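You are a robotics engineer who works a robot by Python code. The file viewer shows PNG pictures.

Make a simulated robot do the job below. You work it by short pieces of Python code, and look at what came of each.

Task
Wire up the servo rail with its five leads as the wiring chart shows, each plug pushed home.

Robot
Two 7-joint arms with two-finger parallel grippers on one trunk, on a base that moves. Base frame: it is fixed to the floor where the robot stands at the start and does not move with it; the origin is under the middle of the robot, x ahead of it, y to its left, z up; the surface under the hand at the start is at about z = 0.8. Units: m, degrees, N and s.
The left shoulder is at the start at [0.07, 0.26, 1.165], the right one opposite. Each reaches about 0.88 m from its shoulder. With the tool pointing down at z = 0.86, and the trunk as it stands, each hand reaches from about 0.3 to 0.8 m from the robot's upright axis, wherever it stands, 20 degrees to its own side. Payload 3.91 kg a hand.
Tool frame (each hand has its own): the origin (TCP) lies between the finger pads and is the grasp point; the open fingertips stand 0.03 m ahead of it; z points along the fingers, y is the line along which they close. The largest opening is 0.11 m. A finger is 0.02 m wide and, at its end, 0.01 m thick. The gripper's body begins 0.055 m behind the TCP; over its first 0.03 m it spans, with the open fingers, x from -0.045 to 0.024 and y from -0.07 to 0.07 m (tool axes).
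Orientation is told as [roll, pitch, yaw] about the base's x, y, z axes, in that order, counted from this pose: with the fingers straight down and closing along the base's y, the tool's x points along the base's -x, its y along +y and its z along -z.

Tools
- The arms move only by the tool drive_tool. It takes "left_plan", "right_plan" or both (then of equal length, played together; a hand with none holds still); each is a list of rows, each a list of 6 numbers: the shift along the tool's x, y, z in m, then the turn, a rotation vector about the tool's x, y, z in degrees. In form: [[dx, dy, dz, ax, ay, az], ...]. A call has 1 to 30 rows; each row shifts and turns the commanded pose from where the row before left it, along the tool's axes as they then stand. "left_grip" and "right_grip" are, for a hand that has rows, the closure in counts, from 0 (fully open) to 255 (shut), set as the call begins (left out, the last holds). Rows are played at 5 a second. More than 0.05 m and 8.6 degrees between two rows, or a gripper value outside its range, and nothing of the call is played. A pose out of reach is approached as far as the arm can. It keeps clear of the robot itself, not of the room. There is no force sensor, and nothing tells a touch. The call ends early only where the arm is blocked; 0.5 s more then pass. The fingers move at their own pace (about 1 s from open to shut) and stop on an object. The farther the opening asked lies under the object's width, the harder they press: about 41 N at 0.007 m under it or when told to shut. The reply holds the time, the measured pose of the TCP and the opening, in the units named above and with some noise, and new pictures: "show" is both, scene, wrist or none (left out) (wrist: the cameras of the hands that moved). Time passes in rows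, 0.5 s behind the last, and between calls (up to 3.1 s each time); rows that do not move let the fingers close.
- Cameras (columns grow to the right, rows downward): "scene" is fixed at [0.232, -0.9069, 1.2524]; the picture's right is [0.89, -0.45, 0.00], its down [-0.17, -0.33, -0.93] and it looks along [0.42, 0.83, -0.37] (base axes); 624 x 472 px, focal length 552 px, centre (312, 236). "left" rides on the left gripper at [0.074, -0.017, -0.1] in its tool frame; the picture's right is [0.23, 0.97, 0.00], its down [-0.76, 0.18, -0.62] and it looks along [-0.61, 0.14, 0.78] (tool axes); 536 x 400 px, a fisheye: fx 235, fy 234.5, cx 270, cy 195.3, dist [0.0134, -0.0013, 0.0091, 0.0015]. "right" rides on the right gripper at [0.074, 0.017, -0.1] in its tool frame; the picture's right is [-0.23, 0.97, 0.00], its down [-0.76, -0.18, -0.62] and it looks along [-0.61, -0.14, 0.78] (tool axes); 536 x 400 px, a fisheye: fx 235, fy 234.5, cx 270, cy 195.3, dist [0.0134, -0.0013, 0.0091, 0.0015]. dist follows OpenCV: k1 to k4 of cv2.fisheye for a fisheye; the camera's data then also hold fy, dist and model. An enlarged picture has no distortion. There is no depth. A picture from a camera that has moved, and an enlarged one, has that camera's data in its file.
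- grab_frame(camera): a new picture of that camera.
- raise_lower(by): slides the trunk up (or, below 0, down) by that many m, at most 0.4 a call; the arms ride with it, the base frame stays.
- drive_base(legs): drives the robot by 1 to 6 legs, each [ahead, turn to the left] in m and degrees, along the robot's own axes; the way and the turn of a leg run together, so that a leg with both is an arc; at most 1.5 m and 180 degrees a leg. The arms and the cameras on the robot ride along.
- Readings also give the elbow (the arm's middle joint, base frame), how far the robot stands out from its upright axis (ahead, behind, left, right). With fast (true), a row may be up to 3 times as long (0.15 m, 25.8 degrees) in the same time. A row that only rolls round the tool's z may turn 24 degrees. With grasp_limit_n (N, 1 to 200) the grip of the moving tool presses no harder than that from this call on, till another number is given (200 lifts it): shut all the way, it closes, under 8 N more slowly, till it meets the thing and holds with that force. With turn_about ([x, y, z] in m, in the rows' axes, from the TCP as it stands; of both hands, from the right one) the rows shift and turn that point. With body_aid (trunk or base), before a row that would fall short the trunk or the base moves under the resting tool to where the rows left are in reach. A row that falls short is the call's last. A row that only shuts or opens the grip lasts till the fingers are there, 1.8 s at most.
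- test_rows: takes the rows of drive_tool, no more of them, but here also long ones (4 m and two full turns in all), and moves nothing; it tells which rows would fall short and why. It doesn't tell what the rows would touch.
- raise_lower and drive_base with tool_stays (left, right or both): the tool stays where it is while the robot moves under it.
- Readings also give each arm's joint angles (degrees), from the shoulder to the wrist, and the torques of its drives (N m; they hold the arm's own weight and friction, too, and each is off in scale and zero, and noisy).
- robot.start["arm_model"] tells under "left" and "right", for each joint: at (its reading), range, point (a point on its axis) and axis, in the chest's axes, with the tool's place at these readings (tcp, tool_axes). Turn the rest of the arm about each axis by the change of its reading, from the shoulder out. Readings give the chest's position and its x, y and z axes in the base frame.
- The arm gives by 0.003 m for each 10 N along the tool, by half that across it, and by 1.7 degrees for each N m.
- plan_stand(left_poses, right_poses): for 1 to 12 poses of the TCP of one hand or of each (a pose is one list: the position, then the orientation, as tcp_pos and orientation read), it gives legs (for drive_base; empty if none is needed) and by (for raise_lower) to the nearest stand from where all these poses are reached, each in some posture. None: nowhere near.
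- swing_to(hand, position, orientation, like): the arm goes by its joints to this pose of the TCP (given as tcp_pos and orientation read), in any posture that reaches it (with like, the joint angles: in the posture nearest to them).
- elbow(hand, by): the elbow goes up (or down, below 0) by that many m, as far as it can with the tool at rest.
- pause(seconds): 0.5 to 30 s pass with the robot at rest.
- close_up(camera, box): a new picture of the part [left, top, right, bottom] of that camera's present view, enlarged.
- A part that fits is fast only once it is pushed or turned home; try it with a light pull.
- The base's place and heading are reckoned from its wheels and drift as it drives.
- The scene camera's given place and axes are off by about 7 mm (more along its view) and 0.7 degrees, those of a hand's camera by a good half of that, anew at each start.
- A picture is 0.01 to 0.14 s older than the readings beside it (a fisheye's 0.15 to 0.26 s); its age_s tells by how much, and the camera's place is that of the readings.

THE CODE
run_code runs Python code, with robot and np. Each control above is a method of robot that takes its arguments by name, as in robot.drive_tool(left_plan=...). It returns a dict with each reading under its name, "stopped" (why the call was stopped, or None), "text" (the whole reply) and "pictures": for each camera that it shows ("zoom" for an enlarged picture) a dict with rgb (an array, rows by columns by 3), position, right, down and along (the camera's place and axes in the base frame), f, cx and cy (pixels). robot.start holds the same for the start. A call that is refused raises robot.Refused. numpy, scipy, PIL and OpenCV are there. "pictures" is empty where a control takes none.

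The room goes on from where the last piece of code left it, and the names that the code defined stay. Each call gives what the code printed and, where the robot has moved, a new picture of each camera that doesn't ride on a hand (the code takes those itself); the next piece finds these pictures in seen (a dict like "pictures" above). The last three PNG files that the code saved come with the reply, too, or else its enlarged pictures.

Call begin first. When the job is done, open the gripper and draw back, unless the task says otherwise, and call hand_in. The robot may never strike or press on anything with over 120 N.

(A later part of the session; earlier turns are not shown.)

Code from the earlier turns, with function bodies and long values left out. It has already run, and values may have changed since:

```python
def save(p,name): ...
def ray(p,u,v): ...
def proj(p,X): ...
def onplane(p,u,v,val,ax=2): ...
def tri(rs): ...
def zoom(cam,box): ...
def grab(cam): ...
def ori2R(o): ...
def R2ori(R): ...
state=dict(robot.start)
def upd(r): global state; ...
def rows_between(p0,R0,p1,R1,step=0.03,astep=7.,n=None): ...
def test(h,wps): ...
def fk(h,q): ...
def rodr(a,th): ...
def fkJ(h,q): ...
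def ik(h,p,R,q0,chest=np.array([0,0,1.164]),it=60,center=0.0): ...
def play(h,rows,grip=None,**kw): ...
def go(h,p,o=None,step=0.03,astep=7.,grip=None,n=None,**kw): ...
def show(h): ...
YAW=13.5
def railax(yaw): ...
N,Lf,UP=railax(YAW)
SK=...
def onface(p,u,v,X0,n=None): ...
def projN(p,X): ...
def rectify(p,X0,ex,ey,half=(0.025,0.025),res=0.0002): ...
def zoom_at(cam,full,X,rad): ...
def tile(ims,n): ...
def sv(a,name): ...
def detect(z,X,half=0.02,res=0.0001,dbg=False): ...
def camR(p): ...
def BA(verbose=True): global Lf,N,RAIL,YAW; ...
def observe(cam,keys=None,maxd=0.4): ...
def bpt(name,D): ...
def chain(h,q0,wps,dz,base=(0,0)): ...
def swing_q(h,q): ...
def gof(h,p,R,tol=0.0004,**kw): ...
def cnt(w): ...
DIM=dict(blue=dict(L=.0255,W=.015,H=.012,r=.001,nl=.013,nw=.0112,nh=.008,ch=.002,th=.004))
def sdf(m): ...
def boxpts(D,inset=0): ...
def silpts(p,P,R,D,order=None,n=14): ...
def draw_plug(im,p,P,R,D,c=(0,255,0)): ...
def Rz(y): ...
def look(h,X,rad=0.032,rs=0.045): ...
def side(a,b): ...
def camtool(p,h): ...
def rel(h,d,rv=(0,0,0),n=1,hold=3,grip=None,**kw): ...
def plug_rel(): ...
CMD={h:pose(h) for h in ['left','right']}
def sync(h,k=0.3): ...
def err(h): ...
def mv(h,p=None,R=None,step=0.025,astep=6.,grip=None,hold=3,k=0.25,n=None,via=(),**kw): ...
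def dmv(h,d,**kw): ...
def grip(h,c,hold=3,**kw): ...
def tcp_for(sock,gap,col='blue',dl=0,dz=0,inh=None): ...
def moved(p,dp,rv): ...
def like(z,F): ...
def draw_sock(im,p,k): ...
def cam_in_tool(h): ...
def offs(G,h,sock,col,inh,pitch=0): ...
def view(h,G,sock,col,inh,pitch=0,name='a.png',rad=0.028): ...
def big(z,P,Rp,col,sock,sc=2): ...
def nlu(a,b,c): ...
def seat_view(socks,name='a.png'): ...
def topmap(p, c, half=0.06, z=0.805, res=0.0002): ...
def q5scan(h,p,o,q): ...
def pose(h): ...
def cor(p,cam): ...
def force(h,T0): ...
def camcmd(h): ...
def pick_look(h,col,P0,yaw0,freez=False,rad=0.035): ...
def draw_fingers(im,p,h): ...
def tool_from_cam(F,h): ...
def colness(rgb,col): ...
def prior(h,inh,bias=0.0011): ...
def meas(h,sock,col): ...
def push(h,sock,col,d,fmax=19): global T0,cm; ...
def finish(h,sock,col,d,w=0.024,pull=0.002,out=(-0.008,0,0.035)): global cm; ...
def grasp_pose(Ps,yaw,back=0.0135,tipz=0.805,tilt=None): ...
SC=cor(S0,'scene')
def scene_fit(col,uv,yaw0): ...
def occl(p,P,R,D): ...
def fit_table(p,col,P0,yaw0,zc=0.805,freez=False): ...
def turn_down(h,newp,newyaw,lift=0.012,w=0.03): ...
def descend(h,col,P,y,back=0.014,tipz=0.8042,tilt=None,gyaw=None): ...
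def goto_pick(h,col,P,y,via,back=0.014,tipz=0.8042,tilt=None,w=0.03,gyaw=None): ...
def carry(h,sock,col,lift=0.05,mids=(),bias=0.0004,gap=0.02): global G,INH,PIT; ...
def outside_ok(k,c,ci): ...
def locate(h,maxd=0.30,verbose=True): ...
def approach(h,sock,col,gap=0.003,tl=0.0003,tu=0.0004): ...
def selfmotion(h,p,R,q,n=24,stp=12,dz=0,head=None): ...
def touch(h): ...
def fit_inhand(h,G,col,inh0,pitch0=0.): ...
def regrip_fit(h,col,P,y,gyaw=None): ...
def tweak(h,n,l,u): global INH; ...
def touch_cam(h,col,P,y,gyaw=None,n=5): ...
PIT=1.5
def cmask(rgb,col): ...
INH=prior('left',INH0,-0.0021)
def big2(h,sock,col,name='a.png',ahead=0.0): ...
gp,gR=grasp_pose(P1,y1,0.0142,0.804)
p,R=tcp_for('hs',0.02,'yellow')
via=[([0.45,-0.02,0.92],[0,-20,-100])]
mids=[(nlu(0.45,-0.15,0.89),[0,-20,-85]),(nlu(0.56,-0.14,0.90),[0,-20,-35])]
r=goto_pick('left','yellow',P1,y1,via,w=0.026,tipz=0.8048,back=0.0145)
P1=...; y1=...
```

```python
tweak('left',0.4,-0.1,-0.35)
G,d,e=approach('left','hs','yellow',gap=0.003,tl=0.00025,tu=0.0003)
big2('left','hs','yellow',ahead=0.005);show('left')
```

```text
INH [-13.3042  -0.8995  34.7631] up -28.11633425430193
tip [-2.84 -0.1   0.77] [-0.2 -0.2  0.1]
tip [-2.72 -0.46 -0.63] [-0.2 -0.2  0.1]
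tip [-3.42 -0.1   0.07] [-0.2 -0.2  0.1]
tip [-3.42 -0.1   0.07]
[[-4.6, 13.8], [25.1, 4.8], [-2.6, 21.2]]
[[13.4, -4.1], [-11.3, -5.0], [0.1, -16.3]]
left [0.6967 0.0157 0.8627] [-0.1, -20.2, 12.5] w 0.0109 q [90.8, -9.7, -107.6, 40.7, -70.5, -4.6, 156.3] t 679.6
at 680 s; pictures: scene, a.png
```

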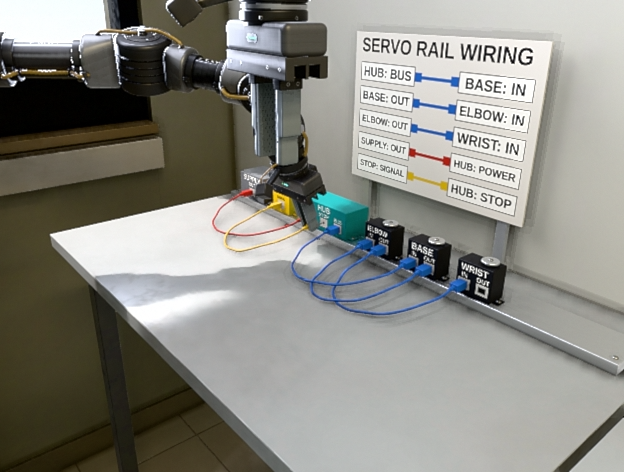

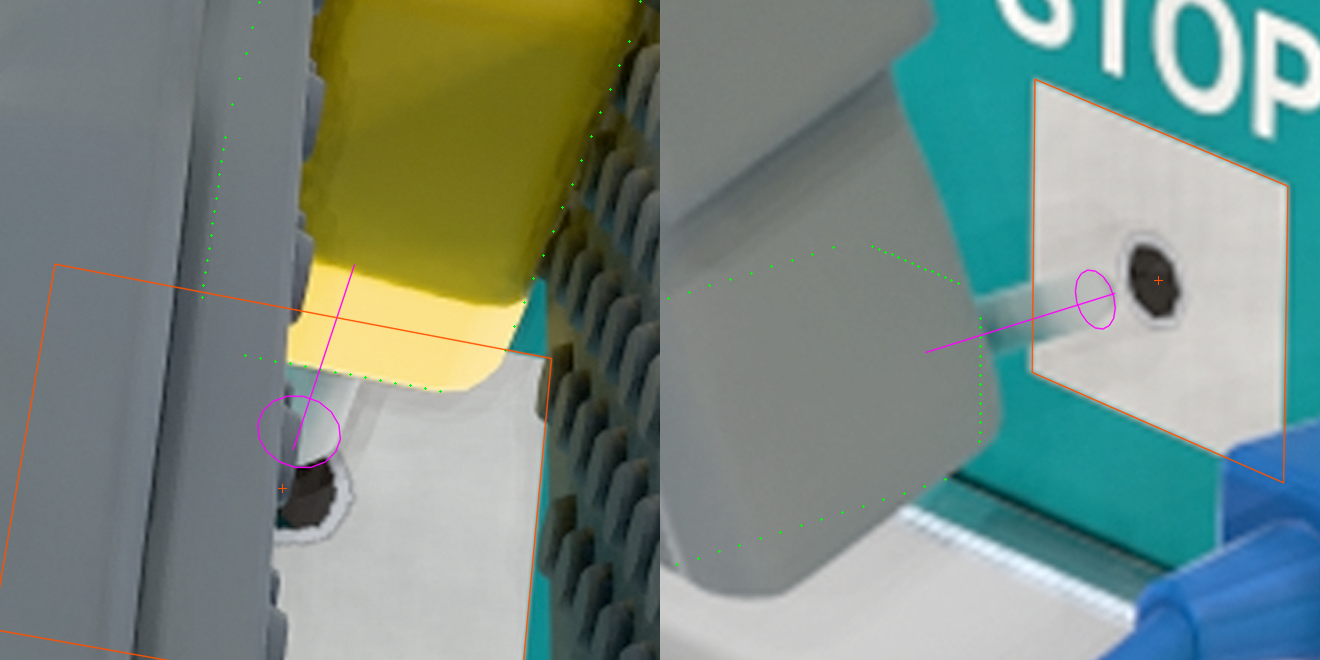

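```python
ok,G,d=push('left','hs','yellow',d);print(ok);show('left')
d,e=view('left',G,'hs','yellow',INH,PIT,name='b.png')
```

```text
cmd 1.6 tip [ 2.   0.  -0.1] [-0.2 -0.2  0.1] F [0.3 0.8 0.1]
cmd 4.6 tip [ 3.5  0.2 -0.1] [-0.2  0.1  0.1] F [3.4 0.2 1.9]
cmd 7.6 tip [ 6.6  0.1 -0.1] [-0.2  0.3  0.1] F [3.3 1.1 1.4]
cmd 10.6 tip [ 8.1  0.  -0.1] [-0.1  0.2  0.3] F [ 6.3 -1.2 -0.2]
cmd 13.6 tip [ 9.4  0.  -0.1] [-0.1  0.5  0.1] F [10.6 -1.2  0.6]
cmd 16.6 tip [12.3  0.  -0.1] [-0.2  0.5  0. ] F [ 9.6 -0.   2. ]
cmd 18.6 tip [14.   0.  -0.1] [-0.2  0.7  0.1] F [ 9.9 -0.9  1.7]
cmd 20.6 tip [14.1 -0.  -0.2] [-0.1  0.9  0.1] F [14.8 -1.1  2.5]
cmd 22.6 tip [14.1 -0.  -0.2] [-0.1  1.1  0.2] F [19.8 -3.5  1.5]
True
left [0.7154 0.0193 0.8638] [0.2, -19.0, 12.5] w 0.0109 q [89.2, -16.9, -115.9, 21.8, -68.5, 7.4, 148.0] t 691.1
tip-socket NLU mm [14.14 -0.01 -0.2 ] rpy [-0.1  1.1  0.2]
at 691 s; pictures: scene, b.png
```

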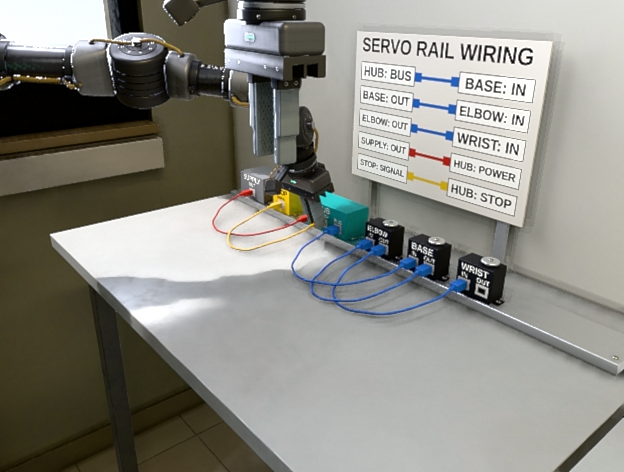

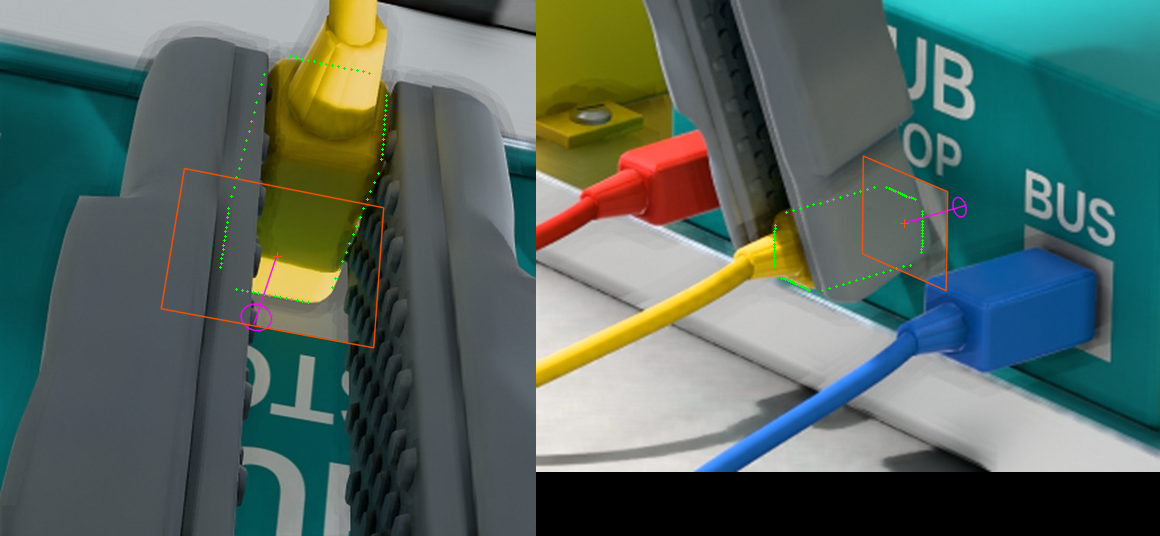

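```python
finish('left','hs','yellow',d,w=0.021,out=(-0.014,0,0.035))
c,Rc=CMD['left'];mv('left',c+nlu(-0.09,0.03,0.05),[0,-15,0]);c,Rc=CMD['left']
tgt=nlu(0.643,0.0,0.94)
via=[(nlu(0.58,-0.02,0.96),[0,0,-80]),(nlu(0.58,0.0,0.96),[0,0,-150])]
t=test('left',via+[(tgt,[0,0,192.5])]);print(t)
if 'every' in t:
    mv('left',tgt,[0,0,192.5],via=via,grip=0,astep=8,hold=4,k=0.5);show('left')
    F=camcmd('left');print('cam N',F['position']@N)
    ims=[]
    for k in ['sup','stop','pw','hs','bus','ein']:
        X=SK[k]-N*0.008;z=like(zoom_at('left',F,X,0.02),F)
        ims.append(rectify(z,X,-Lf,-N,(0.016,0.02),0.0001))
    sv(tile(ims,3),'a.png');save(F,'b.png')
```

```text
cmd 12.1 tip [14.2 -0.  -0. ] [-0.2 -0.2  0.2] F [-4.1  0.6  1.9]
cmd 16.1 tip [14.2 -0.  -0.1] [-0.2  0.3  0.2] F [5.4 0.5 1.5]
left [0.7014 0.0157 0.8984] [0.0, -19.8, 12.7] w 0.0207 q [93.9, -10.4, -106.9, 38.4, -73.2, -1.8, 154.5] t 697.2
every row is in reach
left [0.6281 0.1389 0.94  ] [0.1, 0.3, -167.5] w 0.11 q [111.4, 8.6, -127.5, 73.4, -62.5, 29.4, -11.1] t 704.5
cam N 0.719688392854341
at 705 s; pictures: scene, a.png, b.png
```

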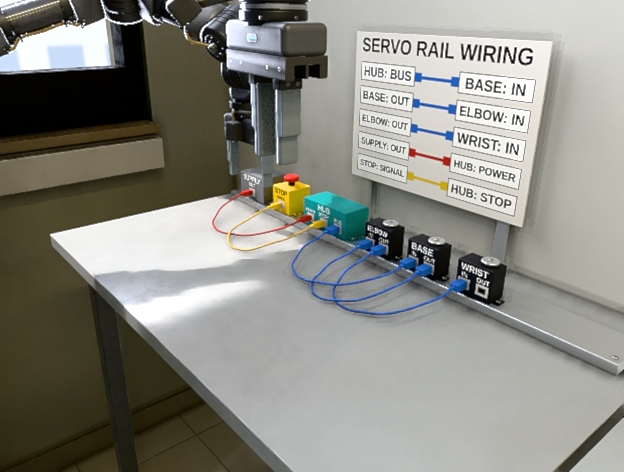

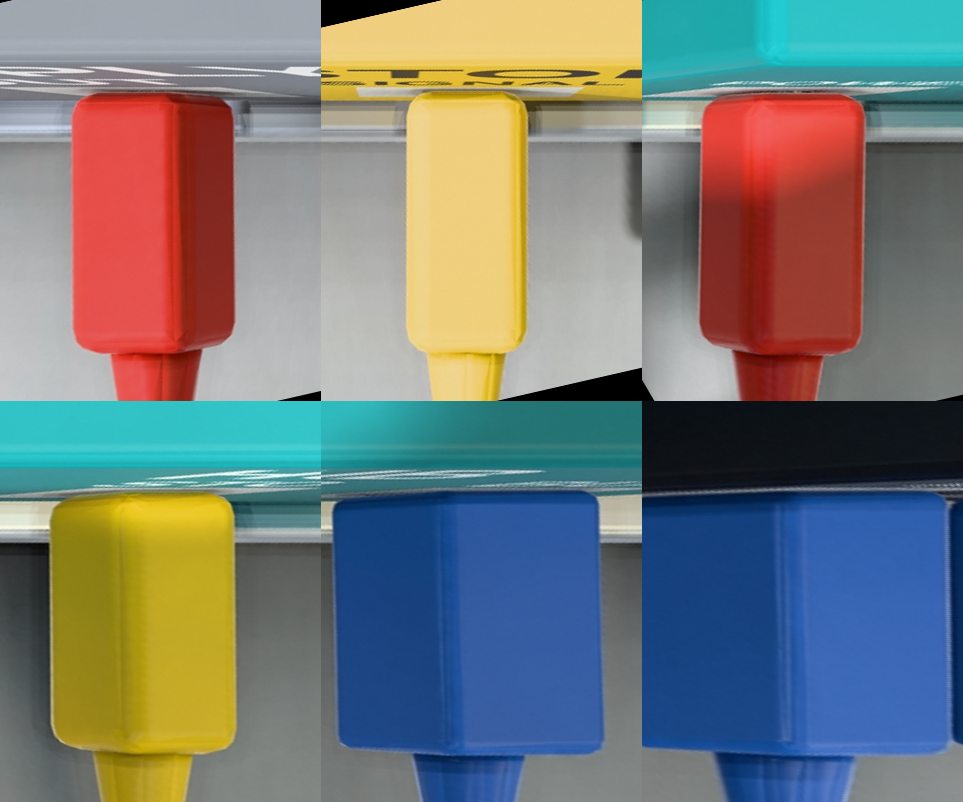

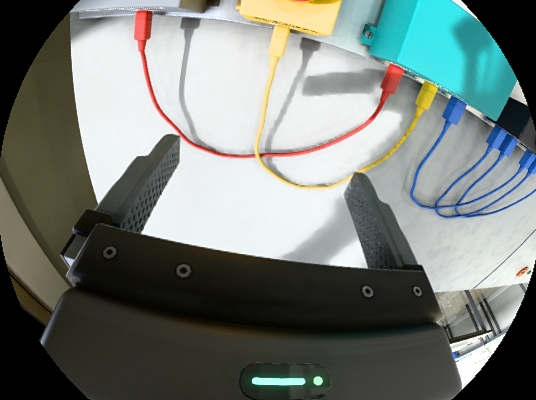

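```python
c,Rc=CMD['left']
t=test('left',[(c+nlu(-0.1,0.03,0.06),R2ori(Rc)),([0.40,0.30,1.08],[0,0,150])]);print(t)
mv('left',[0.40,0.30,1.08],[0,0,150],via=[(c+nlu(-0.1,0.03,0.06),Rc)],grip=0);show('left')
mv('right',[0.42,-0.36,1.18],CMD['right'][1],grip=0,hold=6);show('right')
upd(robot.pause(seconds=3))
ims=[]
for k,col in [('sup','red'),('stop','yellow'),('pw','red'),('hs','yellow'),('bus','blue'),('ein','blue'),('eout','blue'),('bin','blue'),('bout','blue'),('win','blue')]:
    zs=cor(zoom_at('scene',SC,SK[k]-N*0.01,0.02),'scene');im=draw_plug(zs['rgb'].copy(),zs,SK[k],Rz(YAW),DIM[col]);ims.append(im[90:370,150:460])
sv(tile(ims,4),'a.png')
save(zoom('scene',[200,150,370,280]),'b.png');save(zoom('scene',[280,190,520,340]),'c.png')
```

```text
every row is in reach
left [0.4001 0.2996 1.0807] [0.1, -0.2, 149.8] w 0.11 q [142.6, 45.6, -120.3, 130.7, -74.7, 33.0, -39.0] t 708.3
right [ 0.4204 -0.3592  1.1802] [0.2, 0.1, 7.9] w 0.1095 q [156.7, 38.7, -134.2, 110.6, -79.5, 46.2, 136.9] t 710.1
at 713 s; pictures: scene, a.png, b.png, c.png
```

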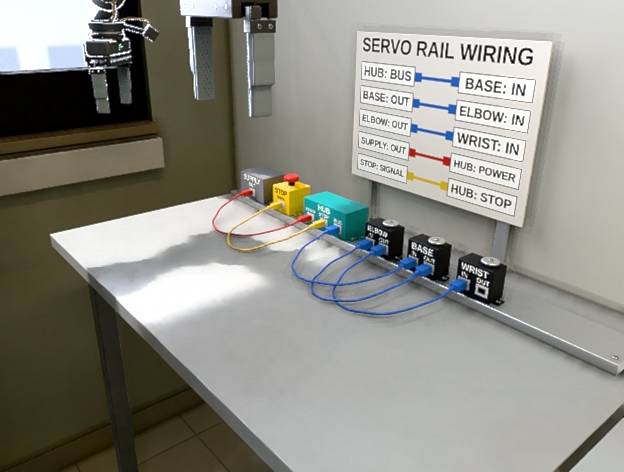

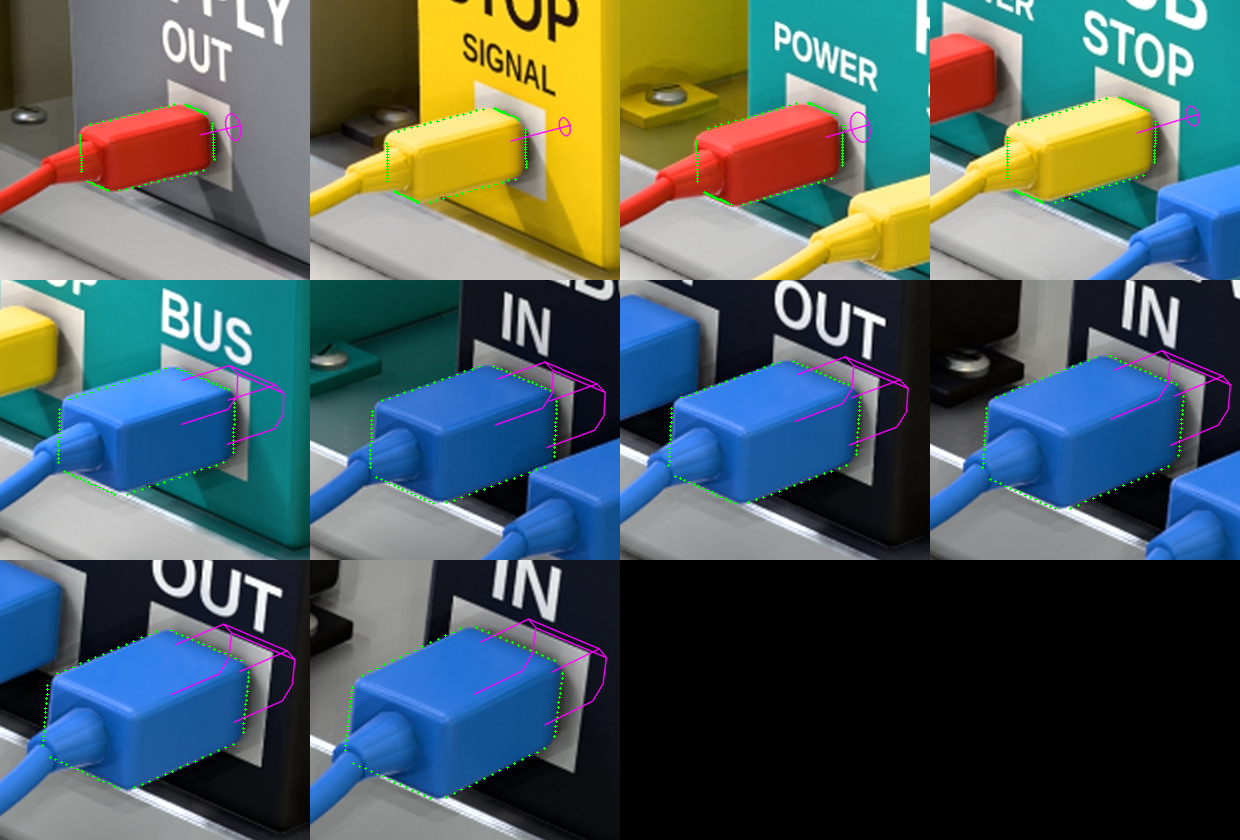

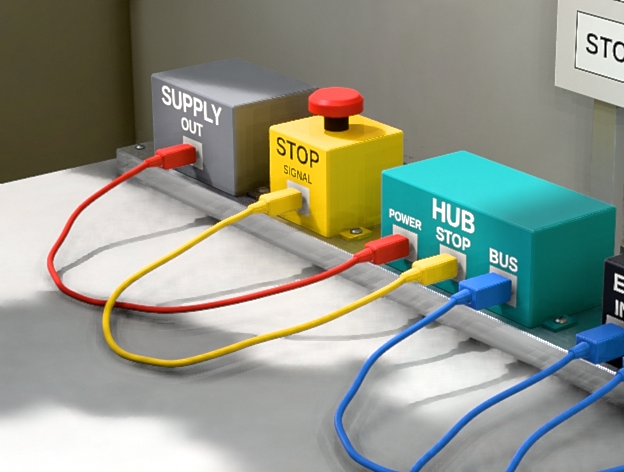

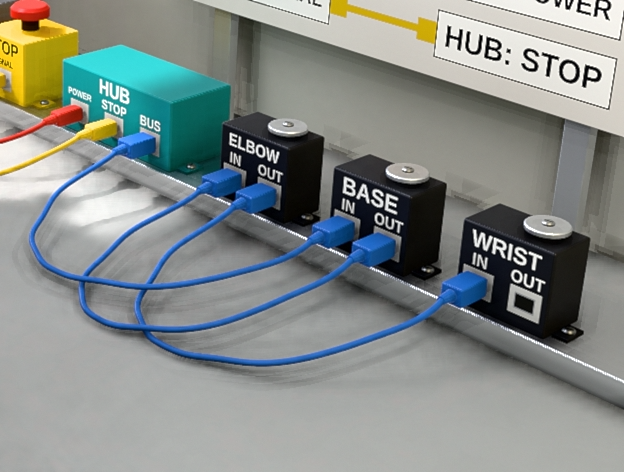

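Request:
hand_in()

```text
Handed in.
```

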